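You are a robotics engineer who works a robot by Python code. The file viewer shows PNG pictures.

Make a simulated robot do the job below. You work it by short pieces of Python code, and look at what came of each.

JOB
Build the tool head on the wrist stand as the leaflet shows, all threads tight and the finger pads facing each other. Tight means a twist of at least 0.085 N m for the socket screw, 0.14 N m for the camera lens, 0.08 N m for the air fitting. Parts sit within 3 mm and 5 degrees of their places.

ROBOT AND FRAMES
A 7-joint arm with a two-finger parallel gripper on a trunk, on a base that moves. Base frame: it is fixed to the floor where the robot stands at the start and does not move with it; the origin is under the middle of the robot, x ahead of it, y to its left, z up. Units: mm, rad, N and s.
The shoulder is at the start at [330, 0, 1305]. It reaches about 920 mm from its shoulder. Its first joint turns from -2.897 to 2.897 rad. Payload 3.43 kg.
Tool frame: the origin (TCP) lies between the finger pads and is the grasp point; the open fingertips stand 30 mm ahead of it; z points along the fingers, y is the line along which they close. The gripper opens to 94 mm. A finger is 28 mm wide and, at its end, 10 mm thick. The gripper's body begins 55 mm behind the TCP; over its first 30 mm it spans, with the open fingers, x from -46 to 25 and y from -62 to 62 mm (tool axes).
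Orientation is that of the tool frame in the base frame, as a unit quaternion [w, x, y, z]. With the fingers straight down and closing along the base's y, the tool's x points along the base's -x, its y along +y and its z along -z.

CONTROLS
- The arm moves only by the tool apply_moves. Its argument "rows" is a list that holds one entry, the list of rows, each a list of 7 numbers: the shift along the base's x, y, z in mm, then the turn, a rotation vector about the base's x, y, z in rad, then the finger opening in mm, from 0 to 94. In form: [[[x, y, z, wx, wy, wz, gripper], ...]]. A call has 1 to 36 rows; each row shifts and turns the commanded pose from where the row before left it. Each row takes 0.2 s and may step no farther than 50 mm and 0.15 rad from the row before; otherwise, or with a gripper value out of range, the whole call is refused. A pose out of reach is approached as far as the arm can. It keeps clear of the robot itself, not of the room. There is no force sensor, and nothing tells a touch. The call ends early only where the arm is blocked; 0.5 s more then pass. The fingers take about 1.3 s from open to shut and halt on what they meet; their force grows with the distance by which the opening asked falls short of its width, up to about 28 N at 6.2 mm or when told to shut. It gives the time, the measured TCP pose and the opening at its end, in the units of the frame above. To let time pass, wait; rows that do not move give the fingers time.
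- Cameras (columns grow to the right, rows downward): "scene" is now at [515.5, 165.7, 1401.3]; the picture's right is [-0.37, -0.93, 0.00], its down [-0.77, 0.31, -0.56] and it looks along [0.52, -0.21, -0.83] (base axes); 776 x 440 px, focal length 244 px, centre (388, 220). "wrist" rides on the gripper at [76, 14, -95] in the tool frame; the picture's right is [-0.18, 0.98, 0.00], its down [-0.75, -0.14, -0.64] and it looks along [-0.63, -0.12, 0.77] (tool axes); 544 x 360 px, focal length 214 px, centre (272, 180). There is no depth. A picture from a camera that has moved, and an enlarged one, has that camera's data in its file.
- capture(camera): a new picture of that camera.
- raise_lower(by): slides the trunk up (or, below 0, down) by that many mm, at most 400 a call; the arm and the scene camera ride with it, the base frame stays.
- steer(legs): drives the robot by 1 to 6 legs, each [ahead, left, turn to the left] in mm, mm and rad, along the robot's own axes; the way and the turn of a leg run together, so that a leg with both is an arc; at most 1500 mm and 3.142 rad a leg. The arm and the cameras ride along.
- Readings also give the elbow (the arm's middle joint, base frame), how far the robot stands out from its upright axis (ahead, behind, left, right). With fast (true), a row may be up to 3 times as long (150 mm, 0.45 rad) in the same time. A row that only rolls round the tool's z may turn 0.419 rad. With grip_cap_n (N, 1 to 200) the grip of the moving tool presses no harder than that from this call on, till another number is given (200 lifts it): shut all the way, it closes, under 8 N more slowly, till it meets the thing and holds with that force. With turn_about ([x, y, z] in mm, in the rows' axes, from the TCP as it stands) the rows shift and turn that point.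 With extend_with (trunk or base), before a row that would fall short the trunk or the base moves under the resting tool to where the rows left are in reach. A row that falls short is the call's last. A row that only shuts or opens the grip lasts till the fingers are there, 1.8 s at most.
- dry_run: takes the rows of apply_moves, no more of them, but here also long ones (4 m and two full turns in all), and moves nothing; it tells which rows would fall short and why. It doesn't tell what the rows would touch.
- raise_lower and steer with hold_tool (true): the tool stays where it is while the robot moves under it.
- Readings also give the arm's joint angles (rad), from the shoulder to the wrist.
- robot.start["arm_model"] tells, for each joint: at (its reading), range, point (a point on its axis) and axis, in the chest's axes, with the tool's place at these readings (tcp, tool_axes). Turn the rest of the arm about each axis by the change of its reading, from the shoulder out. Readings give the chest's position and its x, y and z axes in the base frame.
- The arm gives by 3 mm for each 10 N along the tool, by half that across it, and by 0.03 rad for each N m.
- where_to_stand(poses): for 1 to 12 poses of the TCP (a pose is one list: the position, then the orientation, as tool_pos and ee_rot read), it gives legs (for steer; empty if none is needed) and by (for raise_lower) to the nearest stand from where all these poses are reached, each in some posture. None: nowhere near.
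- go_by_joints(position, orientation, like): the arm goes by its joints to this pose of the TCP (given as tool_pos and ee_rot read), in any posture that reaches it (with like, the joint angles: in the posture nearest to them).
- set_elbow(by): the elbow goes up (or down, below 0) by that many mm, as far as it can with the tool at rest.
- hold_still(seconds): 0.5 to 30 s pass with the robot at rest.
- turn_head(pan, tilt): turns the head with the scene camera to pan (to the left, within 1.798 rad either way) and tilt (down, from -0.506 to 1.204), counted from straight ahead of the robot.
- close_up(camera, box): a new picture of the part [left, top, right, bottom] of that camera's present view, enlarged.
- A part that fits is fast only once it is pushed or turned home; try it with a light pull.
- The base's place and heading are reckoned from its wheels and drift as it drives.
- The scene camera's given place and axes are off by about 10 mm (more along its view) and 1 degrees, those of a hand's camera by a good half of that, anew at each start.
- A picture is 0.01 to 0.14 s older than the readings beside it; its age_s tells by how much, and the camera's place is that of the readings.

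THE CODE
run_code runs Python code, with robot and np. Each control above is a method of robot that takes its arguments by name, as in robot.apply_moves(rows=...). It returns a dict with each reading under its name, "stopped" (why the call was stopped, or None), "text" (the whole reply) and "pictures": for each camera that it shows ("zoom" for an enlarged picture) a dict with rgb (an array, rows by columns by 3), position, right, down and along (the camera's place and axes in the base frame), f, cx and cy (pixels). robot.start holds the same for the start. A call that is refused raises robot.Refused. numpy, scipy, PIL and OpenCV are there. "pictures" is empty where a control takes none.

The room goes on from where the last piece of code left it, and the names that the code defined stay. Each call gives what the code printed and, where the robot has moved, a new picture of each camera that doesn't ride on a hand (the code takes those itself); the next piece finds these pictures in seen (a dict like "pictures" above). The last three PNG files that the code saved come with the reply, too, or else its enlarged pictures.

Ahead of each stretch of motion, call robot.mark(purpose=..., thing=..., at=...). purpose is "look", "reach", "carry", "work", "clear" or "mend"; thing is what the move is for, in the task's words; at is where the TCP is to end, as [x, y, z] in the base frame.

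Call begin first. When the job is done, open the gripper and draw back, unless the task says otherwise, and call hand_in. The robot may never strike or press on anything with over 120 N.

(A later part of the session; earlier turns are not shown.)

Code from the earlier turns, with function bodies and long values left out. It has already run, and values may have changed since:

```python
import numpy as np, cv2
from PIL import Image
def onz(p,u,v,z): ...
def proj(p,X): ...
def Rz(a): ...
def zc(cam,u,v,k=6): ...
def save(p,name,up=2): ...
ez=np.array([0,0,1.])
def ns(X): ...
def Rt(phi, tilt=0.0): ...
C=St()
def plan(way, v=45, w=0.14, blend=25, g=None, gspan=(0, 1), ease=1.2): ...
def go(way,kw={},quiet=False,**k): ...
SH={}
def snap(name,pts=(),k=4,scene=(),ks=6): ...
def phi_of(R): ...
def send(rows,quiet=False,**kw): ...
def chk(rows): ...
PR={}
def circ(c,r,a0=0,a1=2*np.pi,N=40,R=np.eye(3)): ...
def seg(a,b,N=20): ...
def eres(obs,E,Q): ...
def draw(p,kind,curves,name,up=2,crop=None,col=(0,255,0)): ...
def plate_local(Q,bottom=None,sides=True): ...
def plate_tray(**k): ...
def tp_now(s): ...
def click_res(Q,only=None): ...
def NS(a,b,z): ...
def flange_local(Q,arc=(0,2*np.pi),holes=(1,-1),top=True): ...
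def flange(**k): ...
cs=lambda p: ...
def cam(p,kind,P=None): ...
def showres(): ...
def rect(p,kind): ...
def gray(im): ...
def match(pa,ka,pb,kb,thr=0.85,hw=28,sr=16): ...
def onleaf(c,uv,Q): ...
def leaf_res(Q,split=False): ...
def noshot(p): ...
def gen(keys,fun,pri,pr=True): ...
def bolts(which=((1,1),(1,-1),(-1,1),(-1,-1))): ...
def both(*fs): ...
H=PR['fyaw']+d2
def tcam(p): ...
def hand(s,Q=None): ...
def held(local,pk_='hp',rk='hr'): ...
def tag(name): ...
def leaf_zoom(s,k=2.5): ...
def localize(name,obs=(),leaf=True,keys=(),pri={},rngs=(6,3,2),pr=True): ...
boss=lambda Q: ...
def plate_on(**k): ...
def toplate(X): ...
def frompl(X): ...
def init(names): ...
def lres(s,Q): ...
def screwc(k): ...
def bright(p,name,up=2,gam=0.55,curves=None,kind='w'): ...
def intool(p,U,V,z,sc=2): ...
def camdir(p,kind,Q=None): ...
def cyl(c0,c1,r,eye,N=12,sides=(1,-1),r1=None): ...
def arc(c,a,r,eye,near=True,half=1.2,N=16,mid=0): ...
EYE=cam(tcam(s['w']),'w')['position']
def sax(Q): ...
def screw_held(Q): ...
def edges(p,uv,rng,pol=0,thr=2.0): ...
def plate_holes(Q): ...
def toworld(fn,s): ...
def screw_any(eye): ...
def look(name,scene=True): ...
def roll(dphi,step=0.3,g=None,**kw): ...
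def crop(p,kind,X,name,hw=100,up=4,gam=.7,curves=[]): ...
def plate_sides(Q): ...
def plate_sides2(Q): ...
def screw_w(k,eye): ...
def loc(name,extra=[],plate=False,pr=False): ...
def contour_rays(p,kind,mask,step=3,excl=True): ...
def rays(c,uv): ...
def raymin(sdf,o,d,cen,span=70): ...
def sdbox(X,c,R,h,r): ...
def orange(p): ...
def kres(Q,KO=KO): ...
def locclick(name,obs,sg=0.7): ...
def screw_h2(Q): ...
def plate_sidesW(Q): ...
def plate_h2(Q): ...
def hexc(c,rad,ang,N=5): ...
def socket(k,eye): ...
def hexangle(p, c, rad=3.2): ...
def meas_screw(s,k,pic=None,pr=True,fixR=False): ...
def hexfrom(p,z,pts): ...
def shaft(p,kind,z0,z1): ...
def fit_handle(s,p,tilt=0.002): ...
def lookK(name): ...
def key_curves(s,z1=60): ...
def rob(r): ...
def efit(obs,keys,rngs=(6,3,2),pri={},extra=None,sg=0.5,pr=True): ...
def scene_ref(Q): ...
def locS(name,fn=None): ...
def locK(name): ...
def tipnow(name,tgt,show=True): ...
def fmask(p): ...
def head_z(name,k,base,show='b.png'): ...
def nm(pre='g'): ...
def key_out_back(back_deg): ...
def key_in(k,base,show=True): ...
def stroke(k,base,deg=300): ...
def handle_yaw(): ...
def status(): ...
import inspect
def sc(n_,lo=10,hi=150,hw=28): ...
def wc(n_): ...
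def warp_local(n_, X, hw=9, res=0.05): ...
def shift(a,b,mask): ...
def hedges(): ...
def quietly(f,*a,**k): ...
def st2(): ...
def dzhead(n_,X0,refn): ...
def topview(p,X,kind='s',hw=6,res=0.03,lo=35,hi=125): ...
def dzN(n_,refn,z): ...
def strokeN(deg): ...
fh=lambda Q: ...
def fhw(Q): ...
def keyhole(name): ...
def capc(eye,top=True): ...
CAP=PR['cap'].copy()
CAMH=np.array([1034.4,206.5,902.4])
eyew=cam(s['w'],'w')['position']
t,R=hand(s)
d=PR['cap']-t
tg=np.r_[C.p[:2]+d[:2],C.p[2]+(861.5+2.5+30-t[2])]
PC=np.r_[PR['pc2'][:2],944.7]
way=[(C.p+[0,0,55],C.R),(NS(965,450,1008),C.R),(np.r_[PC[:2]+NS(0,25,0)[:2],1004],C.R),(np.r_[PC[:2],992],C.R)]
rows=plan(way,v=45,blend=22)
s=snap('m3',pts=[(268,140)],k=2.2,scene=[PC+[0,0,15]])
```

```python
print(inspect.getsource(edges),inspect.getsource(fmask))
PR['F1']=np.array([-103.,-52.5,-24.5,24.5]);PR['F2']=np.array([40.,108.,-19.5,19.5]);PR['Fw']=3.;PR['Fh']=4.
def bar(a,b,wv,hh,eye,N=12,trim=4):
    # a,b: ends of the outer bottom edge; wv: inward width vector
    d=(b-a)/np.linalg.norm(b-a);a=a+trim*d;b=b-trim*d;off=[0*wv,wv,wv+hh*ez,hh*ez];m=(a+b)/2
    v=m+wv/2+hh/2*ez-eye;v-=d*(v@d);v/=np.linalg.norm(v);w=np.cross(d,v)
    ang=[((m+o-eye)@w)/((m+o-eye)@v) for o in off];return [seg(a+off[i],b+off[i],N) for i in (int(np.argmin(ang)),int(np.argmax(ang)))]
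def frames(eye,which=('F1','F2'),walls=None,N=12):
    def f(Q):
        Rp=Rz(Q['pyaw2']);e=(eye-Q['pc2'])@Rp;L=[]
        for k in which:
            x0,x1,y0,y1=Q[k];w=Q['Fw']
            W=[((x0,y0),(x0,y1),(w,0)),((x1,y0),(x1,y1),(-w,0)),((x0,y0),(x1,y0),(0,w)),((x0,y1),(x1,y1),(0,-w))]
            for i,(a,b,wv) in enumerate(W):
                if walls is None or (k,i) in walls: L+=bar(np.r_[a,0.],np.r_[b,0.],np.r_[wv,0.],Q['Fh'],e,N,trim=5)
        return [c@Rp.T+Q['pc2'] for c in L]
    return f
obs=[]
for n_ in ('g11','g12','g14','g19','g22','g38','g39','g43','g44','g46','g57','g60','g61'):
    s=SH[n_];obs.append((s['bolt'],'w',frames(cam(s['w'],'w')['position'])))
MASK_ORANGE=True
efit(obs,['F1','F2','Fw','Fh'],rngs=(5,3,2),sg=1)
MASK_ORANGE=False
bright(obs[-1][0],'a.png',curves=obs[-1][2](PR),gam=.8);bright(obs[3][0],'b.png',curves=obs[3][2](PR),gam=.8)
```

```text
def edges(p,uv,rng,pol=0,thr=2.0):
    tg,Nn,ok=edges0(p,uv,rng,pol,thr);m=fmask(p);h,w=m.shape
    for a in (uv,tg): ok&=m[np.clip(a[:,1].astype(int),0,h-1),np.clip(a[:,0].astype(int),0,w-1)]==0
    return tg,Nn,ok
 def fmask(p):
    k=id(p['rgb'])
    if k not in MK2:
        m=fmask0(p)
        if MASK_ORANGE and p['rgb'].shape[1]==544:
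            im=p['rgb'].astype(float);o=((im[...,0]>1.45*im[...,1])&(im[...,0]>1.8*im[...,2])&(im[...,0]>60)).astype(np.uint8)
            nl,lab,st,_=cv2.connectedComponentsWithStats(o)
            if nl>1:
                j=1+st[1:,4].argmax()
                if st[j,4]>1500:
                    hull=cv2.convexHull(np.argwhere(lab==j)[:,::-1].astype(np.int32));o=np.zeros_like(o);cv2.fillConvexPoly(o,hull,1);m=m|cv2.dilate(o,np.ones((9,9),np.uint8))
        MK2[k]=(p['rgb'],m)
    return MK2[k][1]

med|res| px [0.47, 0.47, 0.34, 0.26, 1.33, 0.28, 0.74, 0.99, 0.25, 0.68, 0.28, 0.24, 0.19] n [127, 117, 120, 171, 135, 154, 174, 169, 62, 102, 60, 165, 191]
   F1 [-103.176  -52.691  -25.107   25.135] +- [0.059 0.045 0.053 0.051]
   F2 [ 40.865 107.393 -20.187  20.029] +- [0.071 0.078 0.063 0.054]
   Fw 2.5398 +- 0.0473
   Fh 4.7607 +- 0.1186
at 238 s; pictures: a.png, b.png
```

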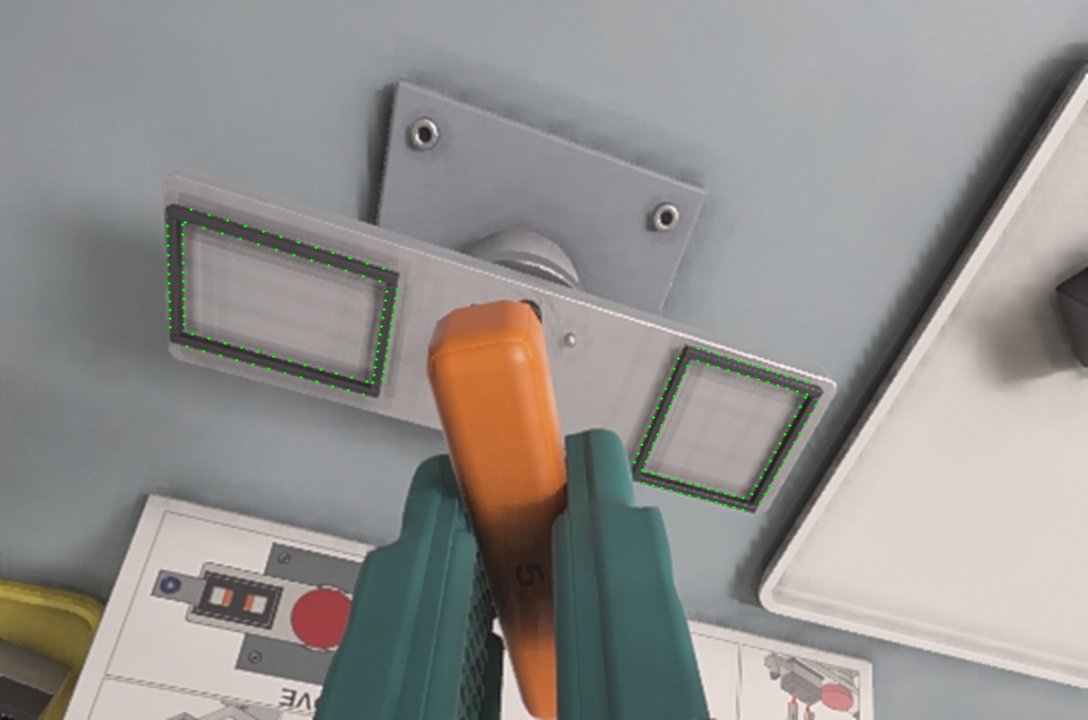

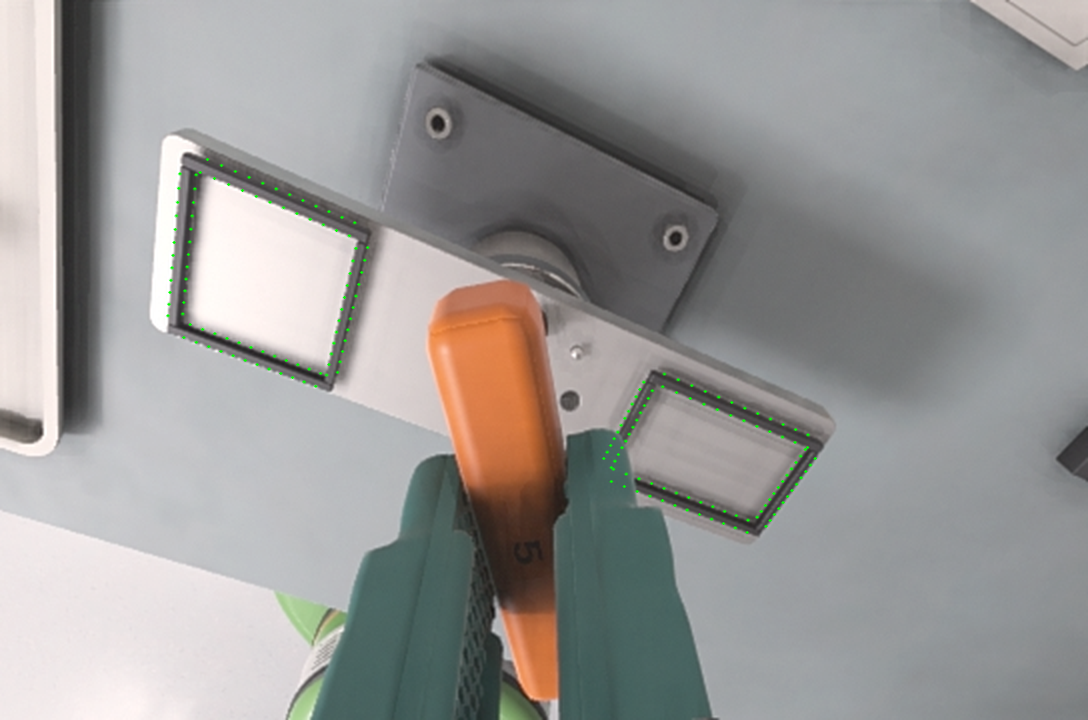

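```python
PR['F1']=np.array([-103.15,-52.75,-25.12,25.12]);PR['F2']=np.array([40.85,107.35,-20.1,20.1]);PR['Fw']=2.55;PR['Fh']=4.8
def locF(name,pics=None,walls=None,extra=[],pr=False,leaf=True):
    s=SH[name];eye=cam(s['w'],'w')['position'];PR['d_'+name]=np.zeros(6)
    return localize(name,[(p,'w',frames(eye,walls=walls,N=16)) for p in (pics or [s['bolt']])]+[(s['bolt'],'w',bolts())]+extra,pr=pr,rngs=(7,4,2),leaf=leaf)
s=SH['m3'];t,R=locF('m3',[s['bolt'],s['z'][0]],pr=True)
PR['ct']=np.array([0,0,19.5]);PR['cr']=np.zeros(2);PR['capH']=14.
def capT(Q):
    a=np.r_[Q['cr'],1.];a/=np.linalg.norm(a);T=Q['ct'];B=T+Q['capH']*a
    return [arc(T+0.8*a,a,27.8,EYE,False,1.1,30),arc(B-.2*a,a,28,EYE,True,1.1,30),arc(T+1.0*a,a,27.9,EYE,True,1.0,20)]
efit([(s['z'][0],'w',toworld(capT,s))],['ct','cr','capH'],pri={'cr':(np.zeros(2),0.008),'capH':(14.,0.5)},rngs=(10,5,2),sg=1)
B=t+R@(PR['ct']+PR['capH']*np.r_[PR['cr'],1]);print('cap bottom - plate',B-PC)
bright(s['z'][0],'a.png',gam=.8,curves=toworld(capT,s)(PR)+frames(cam(s['w'],'w')['position'])(PR))
es=cam(s['s'],'s')['position'];kk='ds_m3';s['sz'][0]['shot']=kk;PR[kk]=np.zeros(6)
efit([(s['sz'][0],'s',frames(es))],[kk],pri={kk:(np.zeros(6),np.array([.3,.3,.3,1,1,1]))},rngs=(4,2),sg=1)
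T=t+R@PR['ct'];bright(s['sz'][0],'b.png',gam=.8,kind='s',curves=frames(es)(PR)+[circ(T-0.8*ez,27.8,N=60),circ(B,28,N=60)])
```

```text
med|res| px [0.19, 0.26, 0.44] n [179, 122, 26]
   d_m3 [ 0.815 -0.936 -0.472 -0.714 -0.662 -0.678] +- [0.091 0.116 0.145 0.786 0.572 0.308]
leaf pts 28 d [ 0.815 -0.936 -0.473 -0.714 -0.662 -0.678] hand [1033.583  -52.801  990.395] hand-cmd [ 0.256 -0.186 -1.605] rot [ 2.91  -3.391  4.951]
med|res| px [0.2] n [78]
   ct [-0.454 -0.165 18.432] +- [0.15  0.075 0.282]
   cr [-0.008  0.002] +- [0.005 0.005]
   capH 13.893 +- 0.2776
cap bottom - plate [ 0.662  0.41  13.373]
med|res| px [0.17] n [154]
   ds_m3 [ 0.043  0.007 -0.025 -0.432  0.378  0.996] +- [0.261 0.229 0.248 0.435 0.511 0.476]
at 238 s; pictures: a.png, b.png
```

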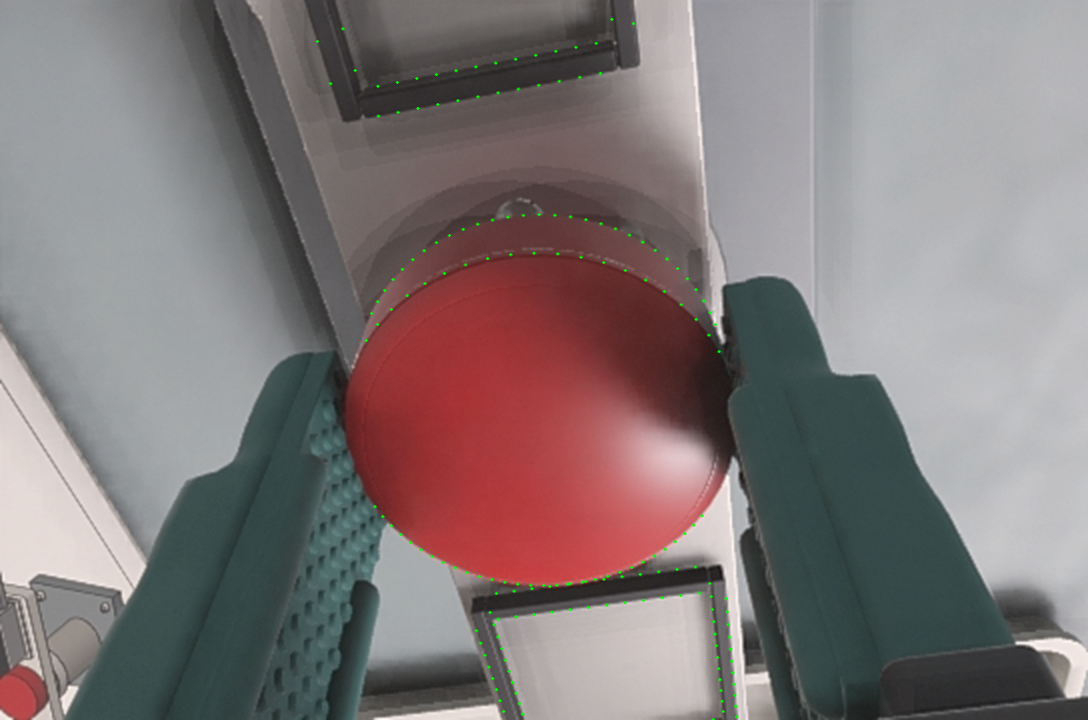

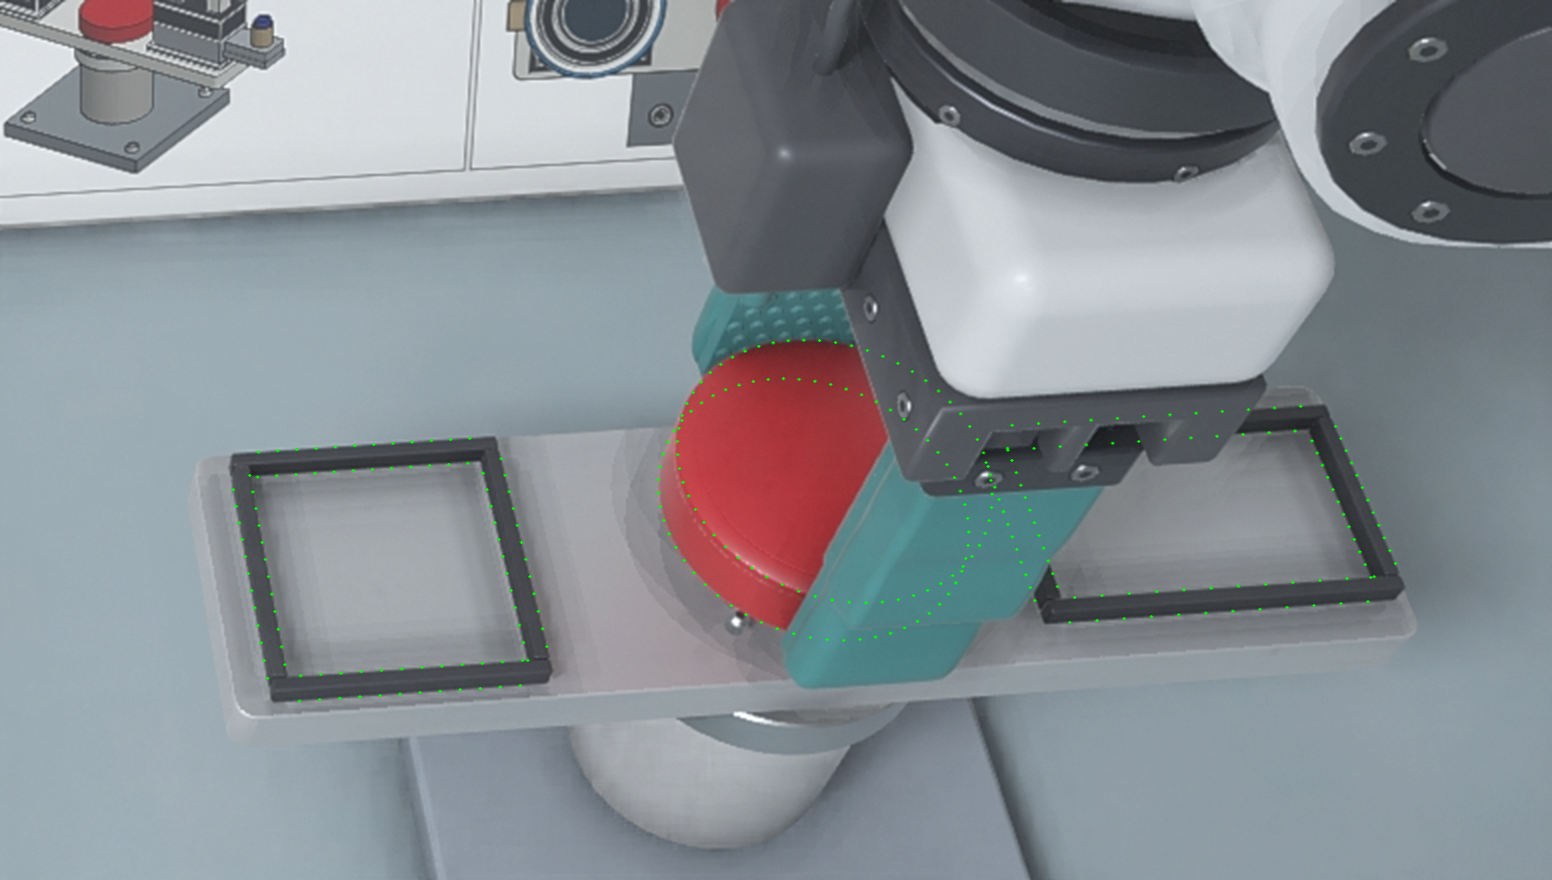

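```python
def capnow(name):
    s=snap(name,pts=[(268,140)],k=2.2,scene=[PC+[0,0,15]]);s['bolt']=zc('wrist',272,62,1.5);tag(name);t,R=quietly(locF,name,[s['bolt'],s['z'][0]])
    efit([(s['z'][0],'w',toworld(capT,s))],['ct','cr'],pri={'cr':(PR['cr'].copy(),0.008),'ct':(PR['ct'].copy(),np.array([.5,.5,1.]))},rngs=(6,3,2),sg=1,pr=False)
    B=t+R@(PR['ct']+PR['capH']*np.r_[PR['cr'],1]);print('ct',PR['ct'],PR['cr'],'hand-cmd',t-C.p,'cap bottom - plate',B-PC)
    es=cam(s['s'],'s')['position'];kk='ds_'+name;s['sz'][0]['shot']=kk;PR[kk]=np.zeros(6)
    efit([(s['sz'][0],'s',frames(es))],[kk],pri={kk:(np.zeros(6),np.array([.3,.3,.3,1,1,1]))},rngs=(4,2),sg=1,pr=False)
    crop(s['sz'][0],'s',PC,'a.png',hw=130,up=4,gam=.8,curves=[circ(PC+13.2*ez,27.8,N=60),circ(PC,28,N=60)]);bright(s['z'][0],'b.png',gam=.8,curves=[circ(PC,28,N=60)]);return B-PC
send([[-0.4,-0.25,-2.5,0,0,0,0],[-0.26,-0.16,-3.5,0,0,0,0],[0,0,-1.6,0,0,0,0]]);er=capnow('m4')
```

```text
t=238.6 cmd [1032.667  -53.025  984.4  ] meas-cmd [-1.667  0.125 -0.5  ] rot(mrad) [4.405 0.764 3.47 ] open 54.9 q [ 1.262  1.417 -1.895  2.302  1.239 -1.436 -0.187] elb [791.3, -293.3, 1241.8] trunk 103.0 
ct [-0.605 -0.186 18.816] [-0.008  0.001] hand-cmd [-0.056  0.194 -1.648] cap bottom - plate [-0.269  0.485  5.347]
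at 239 s; pictures: scene, a.png, b.png
```

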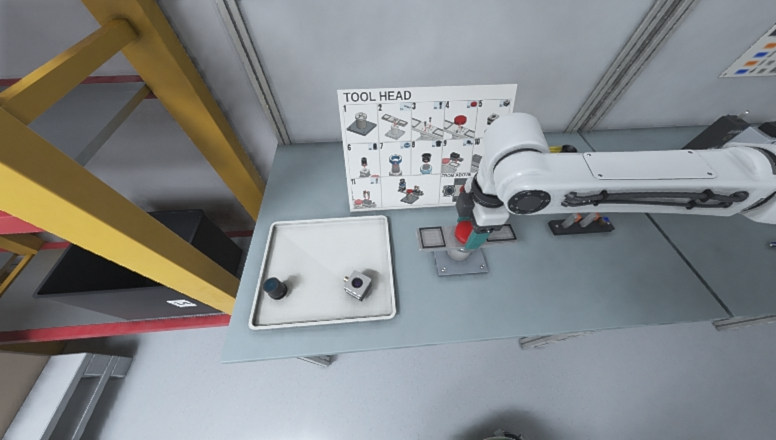

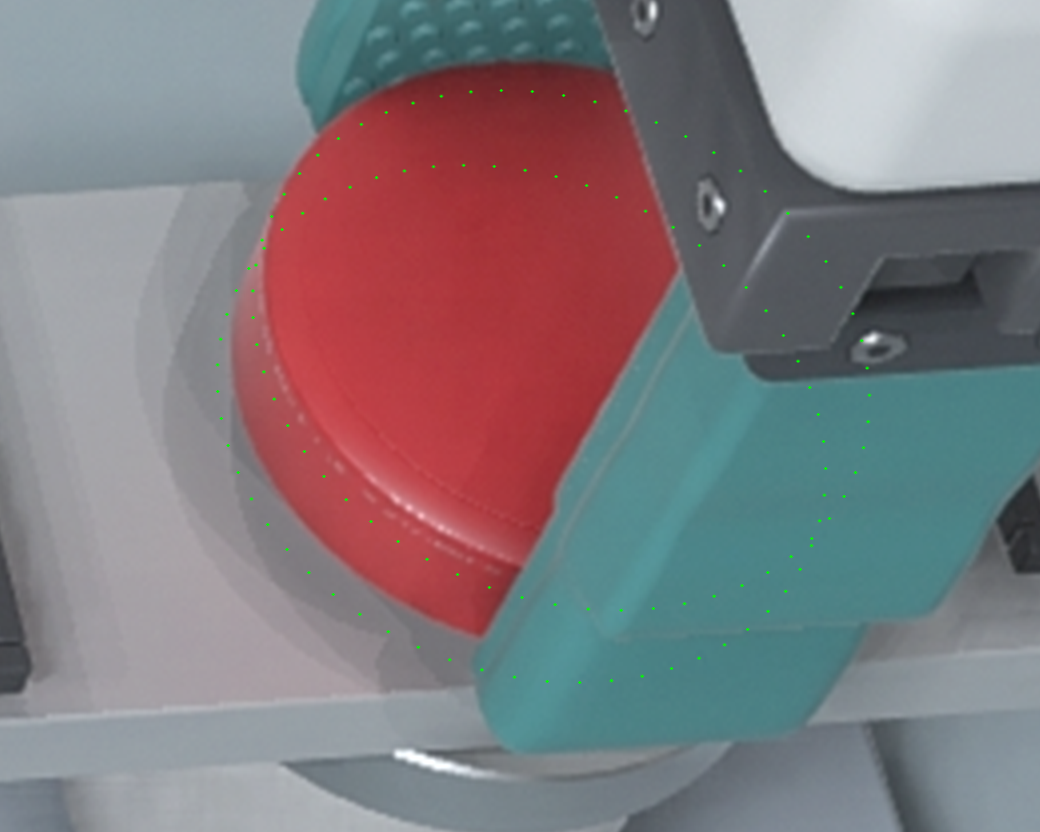

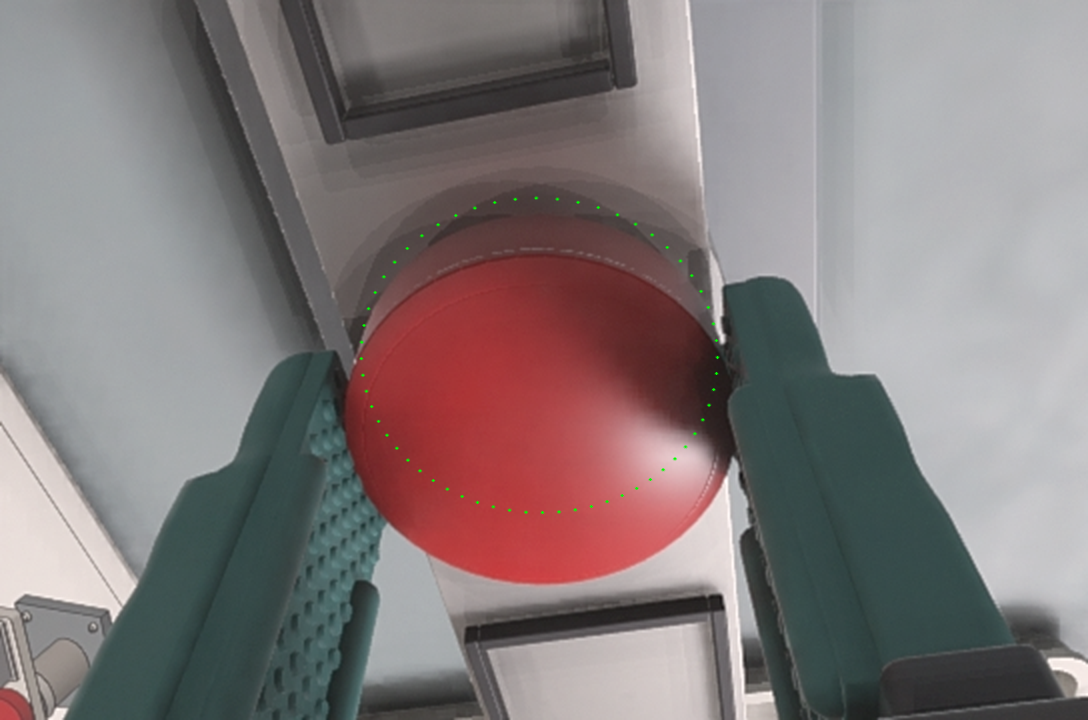

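```python
robot.mark(purpose='work',thing='push the red cap home',at=[PC[0],PC[1],977])
send([[0.2,-0.35,-1.3,0,0,0,0],[0,0,-2.5,0,0,0,0],[0,0,-2.5,0,0,0,0],[0,0,-2,0,0,0,0]]);er=capnow('m5')
```

```text
t=239.6 cmd [1032.867  -53.375  976.1  ] meas-cmd [-1.267  0.575  2.5  ] rot(mrad) [ 2.797 -0.423  6.267] open 54.9 q [ 1.26   1.408 -1.906  2.295  1.225 -1.431 -0.19 ] elb [791.9, -294.9, 1240.1] trunk 103.0 
ct [-0.561 -0.169 18.744] [-0.007  0.002] hand-cmd [0.006 0.216 1.409] cap bottom - plate [-0.026  0.112  0.174]
at 240 s; pictures: scene, a.png, b.png
```

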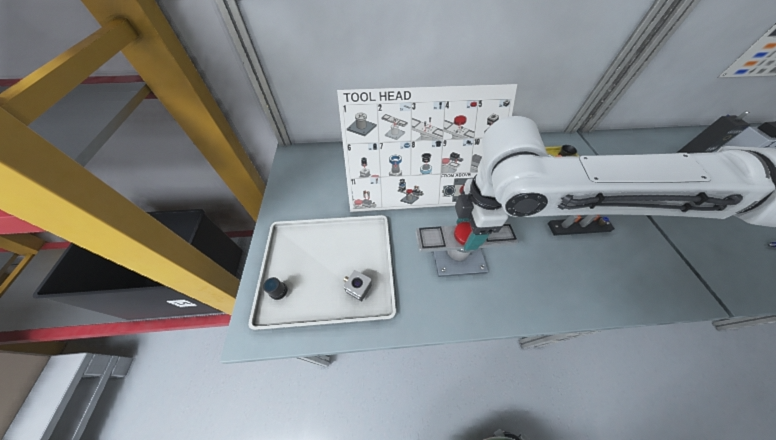

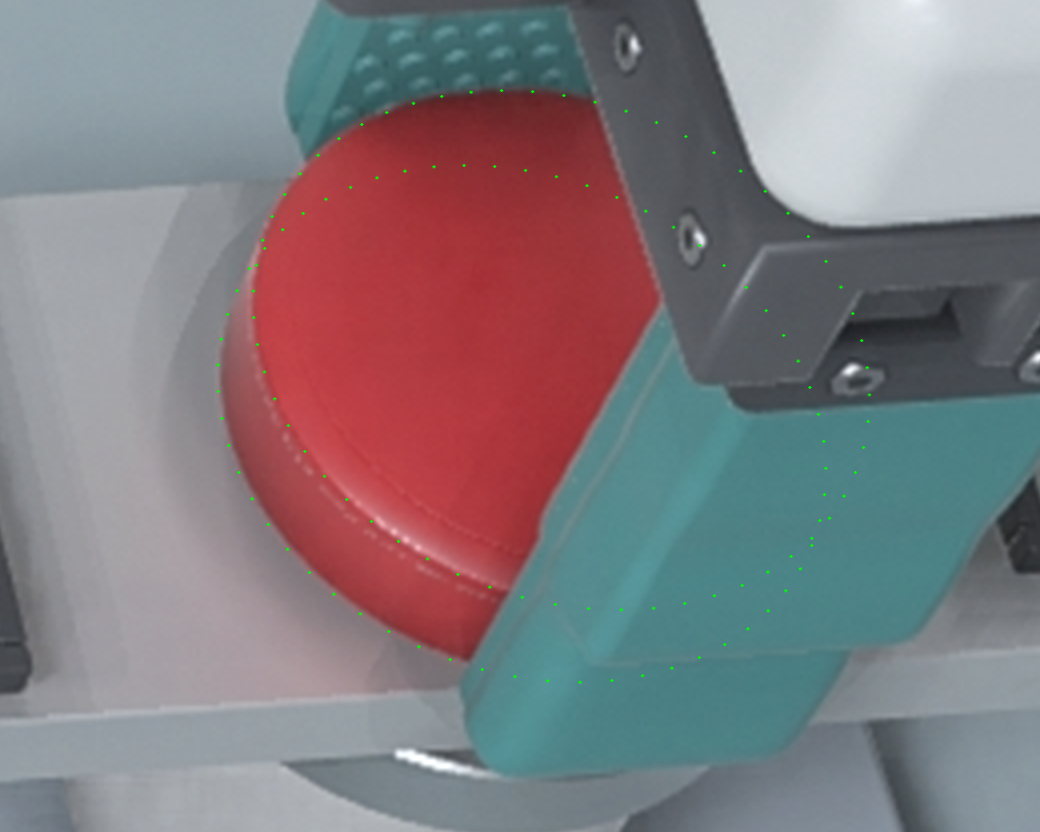

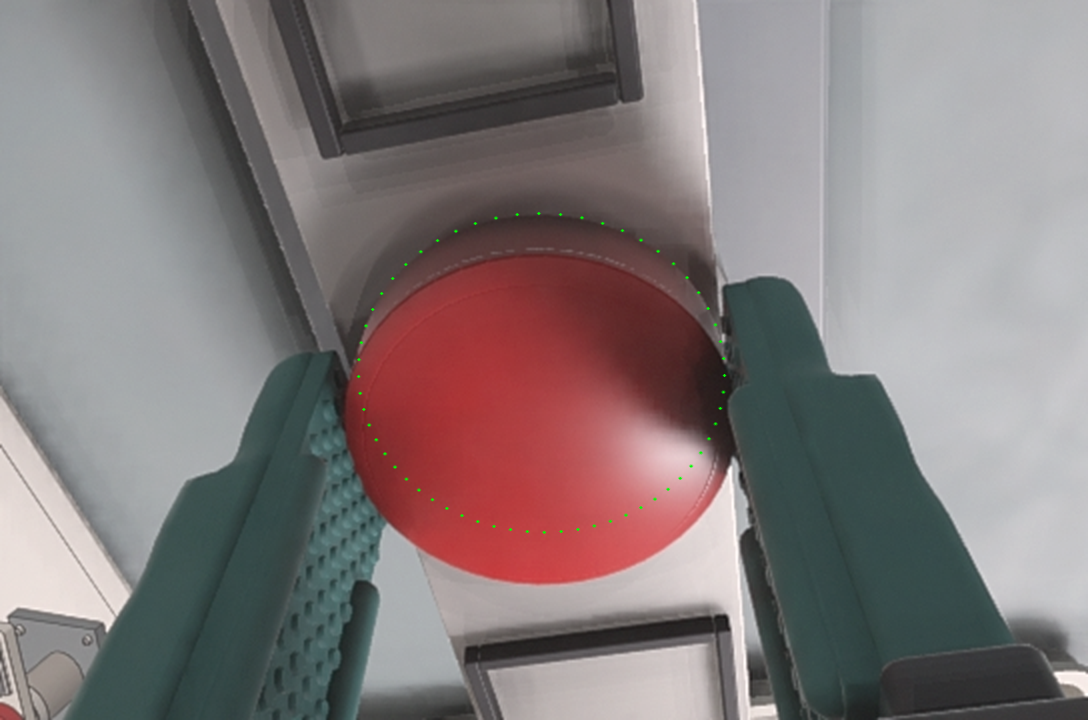

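```python
send([[0,0,-2.5,0,0,0,0],[0,0,-2,0,0,0,0]]);er=capnow('m6')
robot.mark(purpose='work',thing='light pull on the red cap',at=[PC[0],PC[1],983])
send([[0,0,3.5,0,0,0,0],[0,0,3,0,0,0,0]],quiet=True)
send([[0,0,0.5,0,0,0,0],[0,0,1,0,0,0,0],[0,0,2,0,0,0,0],[0,0,2,0,0,0,0]],grip_cap_n=2)
PR['ct']=PR['ct']+[0,0,2.5];er=capnow('m7')
```

```text
t=240.2 cmd [1032.867  -53.375  971.6  ] meas-cmd [-1.267  0.575  7.   ] rot(mrad) [ 2.797 -0.423  6.267] open 54.9 q [ 1.26   1.407 -1.906  2.293  1.225 -1.433 -0.192] elb [791.9, -294.9, 1240.1] trunk 103.0 
ct [-0.537 -0.155 18.688] [-0.006  0.003] hand-cmd [0.016 0.223 5.876] cap bottom - plate [-0.03   0.088  0.195]
t=242.0 cmd [1032.867  -53.375  983.6  ] meas-cmd [ 0.133  1.975 -4.3  ] rot(mrad) [ 5.593 -0.846  6.267] open 56.0 q [ 1.264  1.41  -1.899  2.299  1.232 -1.435 -0.192] elb [792.2, -295.4, 1242.5] trunk 103.0 
ct [-0.702 -0.154 21.083] [-0.006  0.002] hand-cmd [-0.037 -0.003 -3.683] cap bottom - plate [-0.044  0.07   0.244]
at 242 s; pictures: scene, a.png, b.png
```

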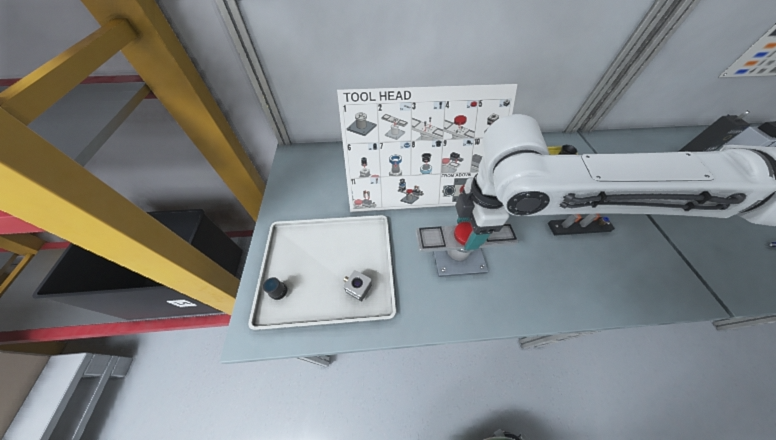

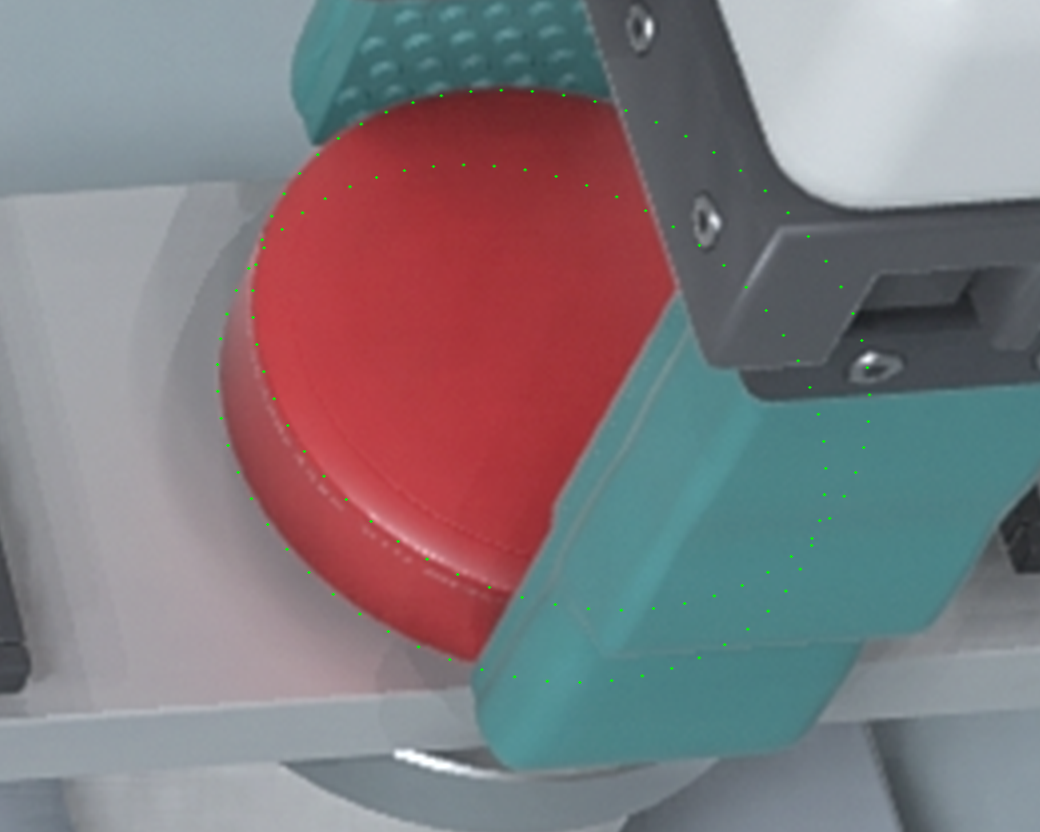

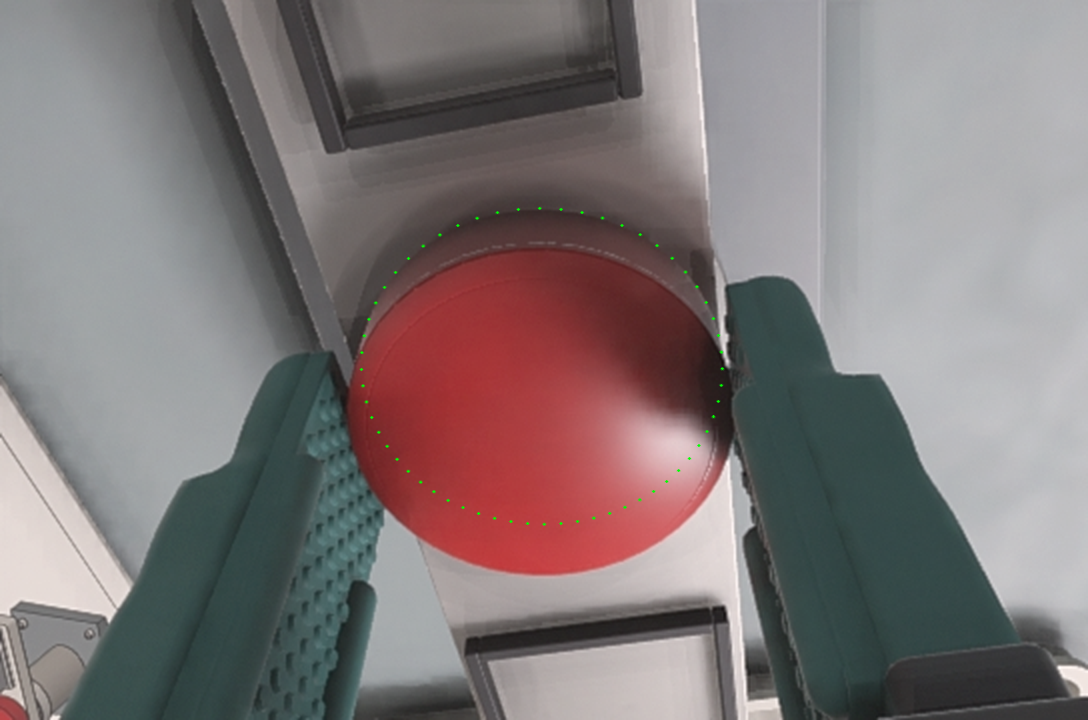

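```python
p=zc('scene',357,287,6);SH['tray2']=p;c=cam(p,'s');bright(p,'t.png',up=4,gam=.7);im=Image.open('t.png');im.crop((1552-500,880-450,1552+500,880+450)).save('a.png')
pb=SH['b0']['cam'];bright(pb,'b.png',gam=.7)
```

```text
at 242 s; pictures: a.png, b.png
```

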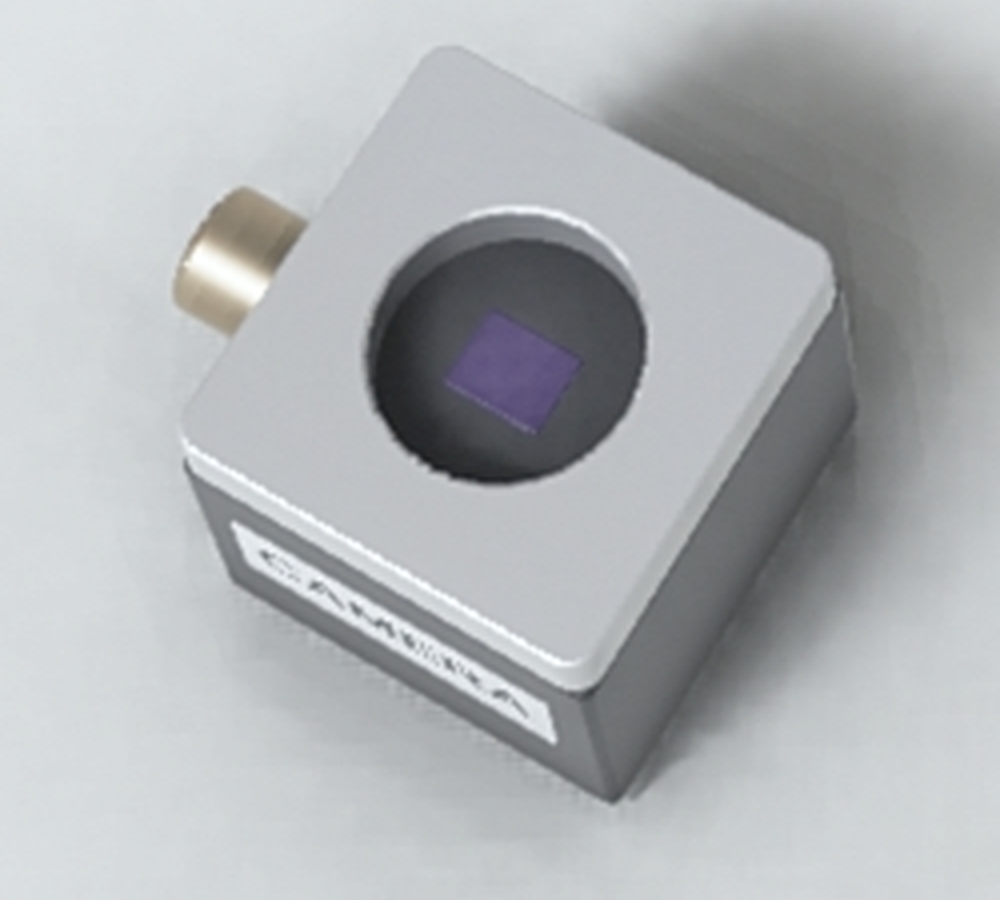

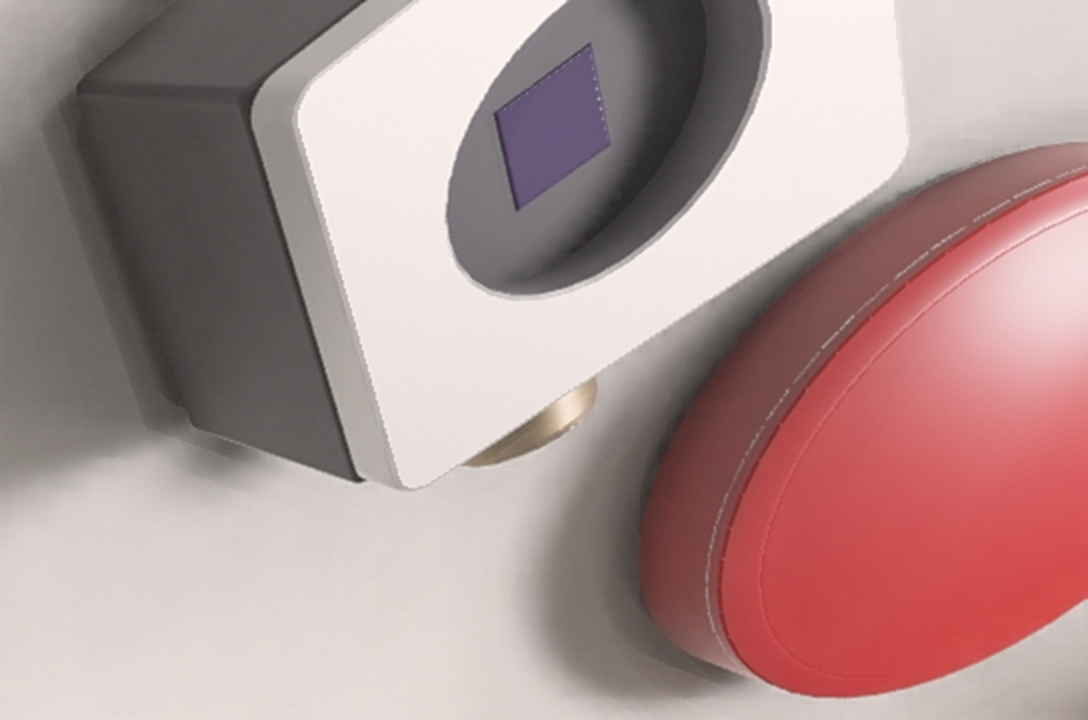

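```python
def boxsil(c,R,hx,hy,z0,z1,eye,trim=3.5,N=14,vert=False,allvis=False):
    # silhouette (or all visible) edges of a box in local axes R about c
    e=R.T@(eye-c);L=[];top=e[2]>z1;bot=e[2]<z0
    F=[((hx,-hy),(hx,hy),e[0]>hx),((hx,hy),(-hx,hy),e[1]>hy),((-hx,hy),(-hx,-hy),e[0]<-hx),((-hx,-hy),(hx,-hy),e[1]<-hy)]
    for i,(a,b,vis) in enumerate(F):
        a=np.array(a,float);b=np.array(b,float);d=(b-a)/np.linalg.norm(b-a);a2=a+trim*d;b2=b-trim*d
        if (top!=vis) or (allvis and top): L.append(seg(np.r_[a2,z1],np.r_[b2,z1],N))
        if vis!=bot: L.append(seg(np.r_[a2,z0],np.r_[b2,z0],N))
        if vert and (vis!=F[(i+1)%4][2]): L.append(seg(np.r_[b,z0+2],np.r_[b,z1-2],max(4,N//2)))
    return [x@R.T+c for x in L]
def camc(c,R,eye,Q,hole=True):
    # c: top centre, local z up
    a=Q['ca'];e=R.T@(eye-c);L=boxsil(c,R,a,a,-Q['cH'],-0.15,eye)
    F=[((a,-a+4),(a,a-4),e[0]>a),((a-4,a),(-a+4,a),e[1]>a),((-a,a-4),(-a,-a+4),e[0]<-a),((-a+4,-a),(a-4,-a),e[1]<-a)]
    L+=[seg(np.r_[p,-Q['cP']],np.r_[q,-Q['cP']],12)@R.T+c for p,q,v in F if v]
    if hole: L+=[arc(c-0.3*R[:,2],R[:,2],Q['chR'],eye,True,1.5,24)]
    return L
def camw(eye,hole=True): return lambda Q: camc(Q['cc'],Rz(Q['cyaw']),eye,Q,hole)
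p=SH['tray2'];c=cam(p,'s');U=lambda x,y:((x+1052)/4,(y+430)/4)
A=onz(c,*U(186,440),903);B=onz(c,*U(575,668),903);D=onz(c,*U(445,45),903);print(A,B,D,np.linalg.norm(A-B),np.linalg.norm(A-D))
PR['cc']=onz(c,*U(506,346),903.);PR['cyaw']=np.arctan2(*(A-B)[1::-1]);PR['ca']=22.;PR['cH']=42.;PR['cP']=6.;PR['chR']=12.7
ob=[(p,'s',camw(c['position'])),(pb,'w',camw(cam(pb,'w')['position']))]
print(pb.get('shot'))
efit(ob[:1],['cc','cyaw','ca','cH','cP','chR'],pri={'cH':(42.,1.5),'ca':(22.,.3)},extra=lambda Q:np.array([(Q['cc'][2]-Q['cH']-861.5)/.3]),rngs=(8,4,2),sg=1)
print('connector dir from n, deg',np.degrees(PR['cyaw']-H),ns(PR['cc']))
bright(p,'t.png',up=4,gam=.7,curves=ob[0][2](PR),kind='s');im=Image.open('t.png');im.crop((1552-500,880-450,1552+500,880+450)).save('a.png');bright(pb,'b.png',gam=.7,curves=ob[1][2](PR))
```

```text
[1037.142  235.749  903.   ] [1005.095  209.887  903.   ] [1064.377  203.161  903.   ] 41.1814338601975 42.47032981267107
d_b0
med|res| px [0.1] n [104]
   cc [1035.263  206.593  902.267] +- [0.256 0.054 0.998]
   cyaw 0.6798 +- 0.0037
   ca 21.9213 +- 0.1542
   cH 40.7741 +- 0.9619
   cP 7.3485 +- 1.0129
   chR 12.6891 +- 0.1117
connector dir from n, deg 56.14364960471919 [927.941 503.364 902.267]
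at 242 s; pictures: a.png, b.png
```

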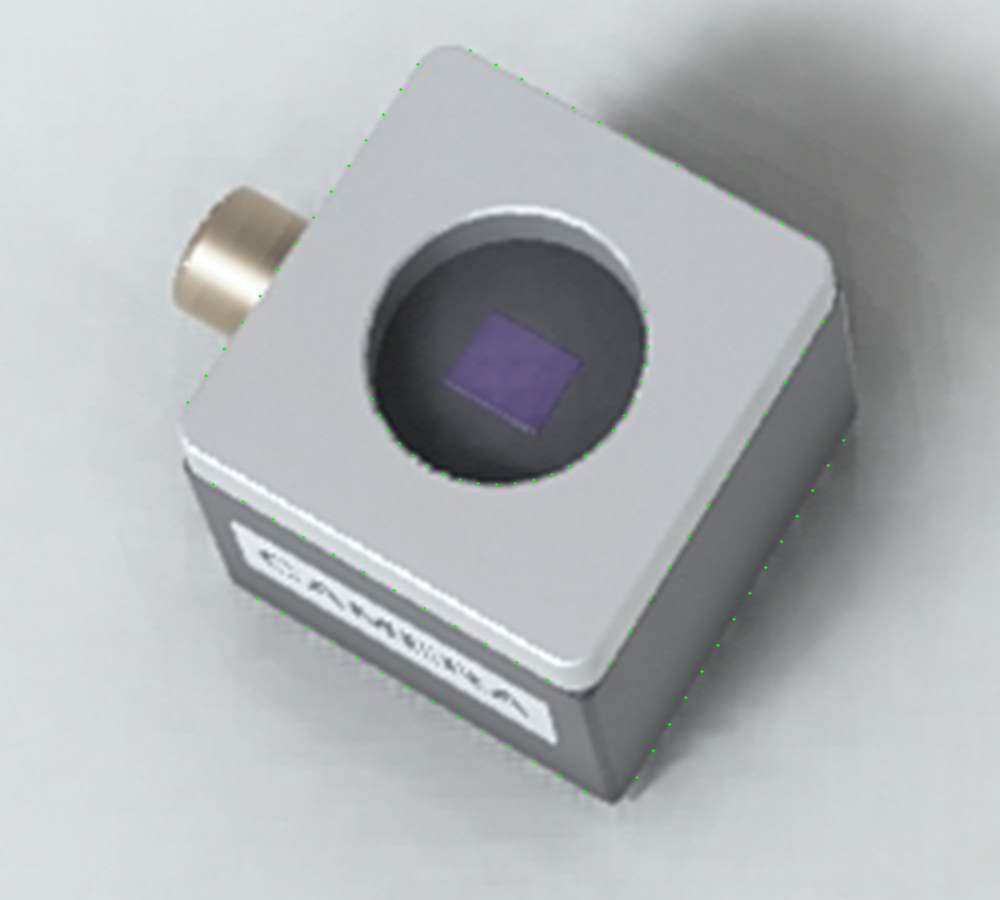

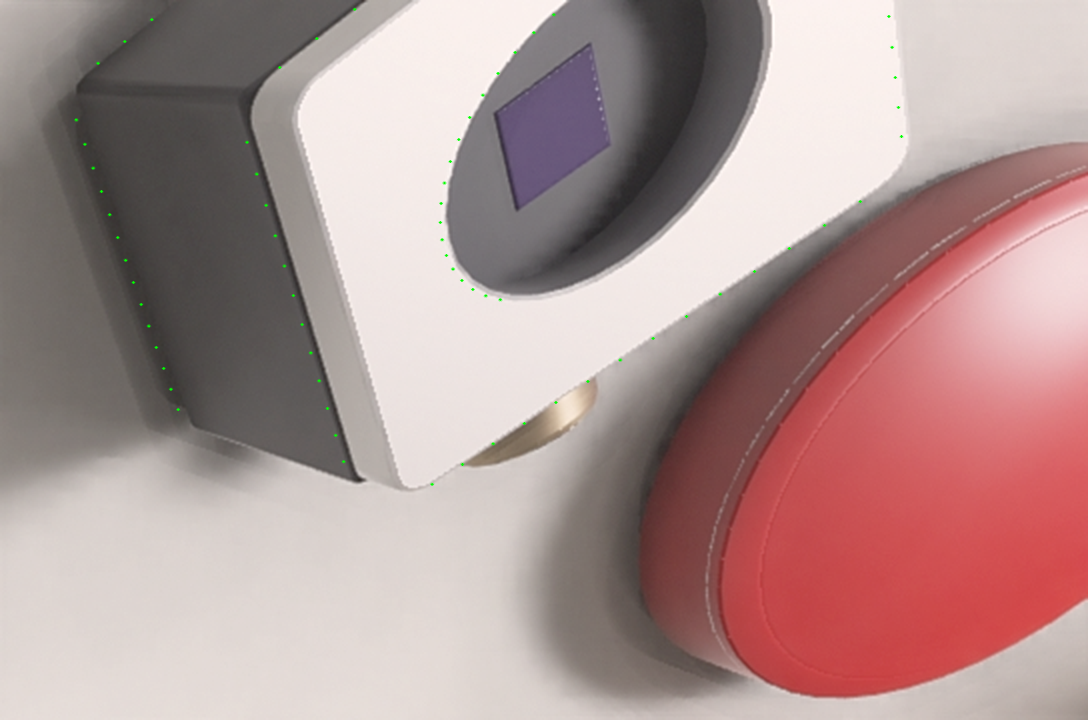

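```python
robot.mark(purpose='clear',thing='red cap',at=list(C.p+[0,0,25]))
send([[0,0,0,0,0,0,68]],quiet=True,grip_cap_n=200)
CC=PR['cc'].copy();ph=PR['cyaw']-H
robot.mark(purpose='reach',thing='camera',at=[CC[0],CC[1],918.5])
way=[(C.p+[0,0,30],C.R),(NS(960,420,1005),Rt(1.15)),(np.r_[CC[:2],975],Rt(ph)),(np.r_[CC[:2],950],Rt(ph))]
rows=plan(way,v=45,blend=20,g=62,gspan=(.3,.8));print(chk(rows));send(rows)
s=snap('n1',pts=[CC-12*ez],k=2.4);tag('n1');t,R=localize('n1');eyew=cam(s['w'],'w')['position']
efit([(s['z'][0],'w',camw(eyew))],['cc','cyaw','cH','cP','chR'],pri={'cH':(41.5,1.5)},rngs=(10,5,2),sg=1);print('cam-hand',PR['cc']-t,'yaw err',PR['cyaw']-H-phi_of(R))
bright(s['z'][0],'a.png',gam=.7,curves=camw(eyew)(PR))
```

```text
every row is in reach
t=245.6 cmd [1035.263  206.593  950.   ] meas-cmd [1.537 2.207 0.3  ] rot(mrad) [3.771 1.333 5.411] open 62.7 q [ 0.611  1.215 -1.819  2.18   1.14  -1.58   0.923] elb [952.9, -125.8, 1164.0] trunk 110.0 
leaf pts 8 d [-0.059 -0.725  0.23  -1.023 -0.432 -1.358] hand [1036.434  208.771  948.905] hand-cmd [ 1.171  2.179 -1.095] rot [ 2.752 -1.861  7.394]
med|res| px [0.13] n [92]
   cc [1035.222  207.117  902.417] +- [0.235 0.131 0.383]
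   cyaw 0.6789 +- 0.0037
   cH 40.7506 +- 0.6387
   cP 7.262 +- 0.4838
   chR 12.705 +- 0.1115
cam-hand [ -1.213  -1.655 -46.488] yaw err -0.008288231025133652
at 246 s; pictures: scene, a.png
```

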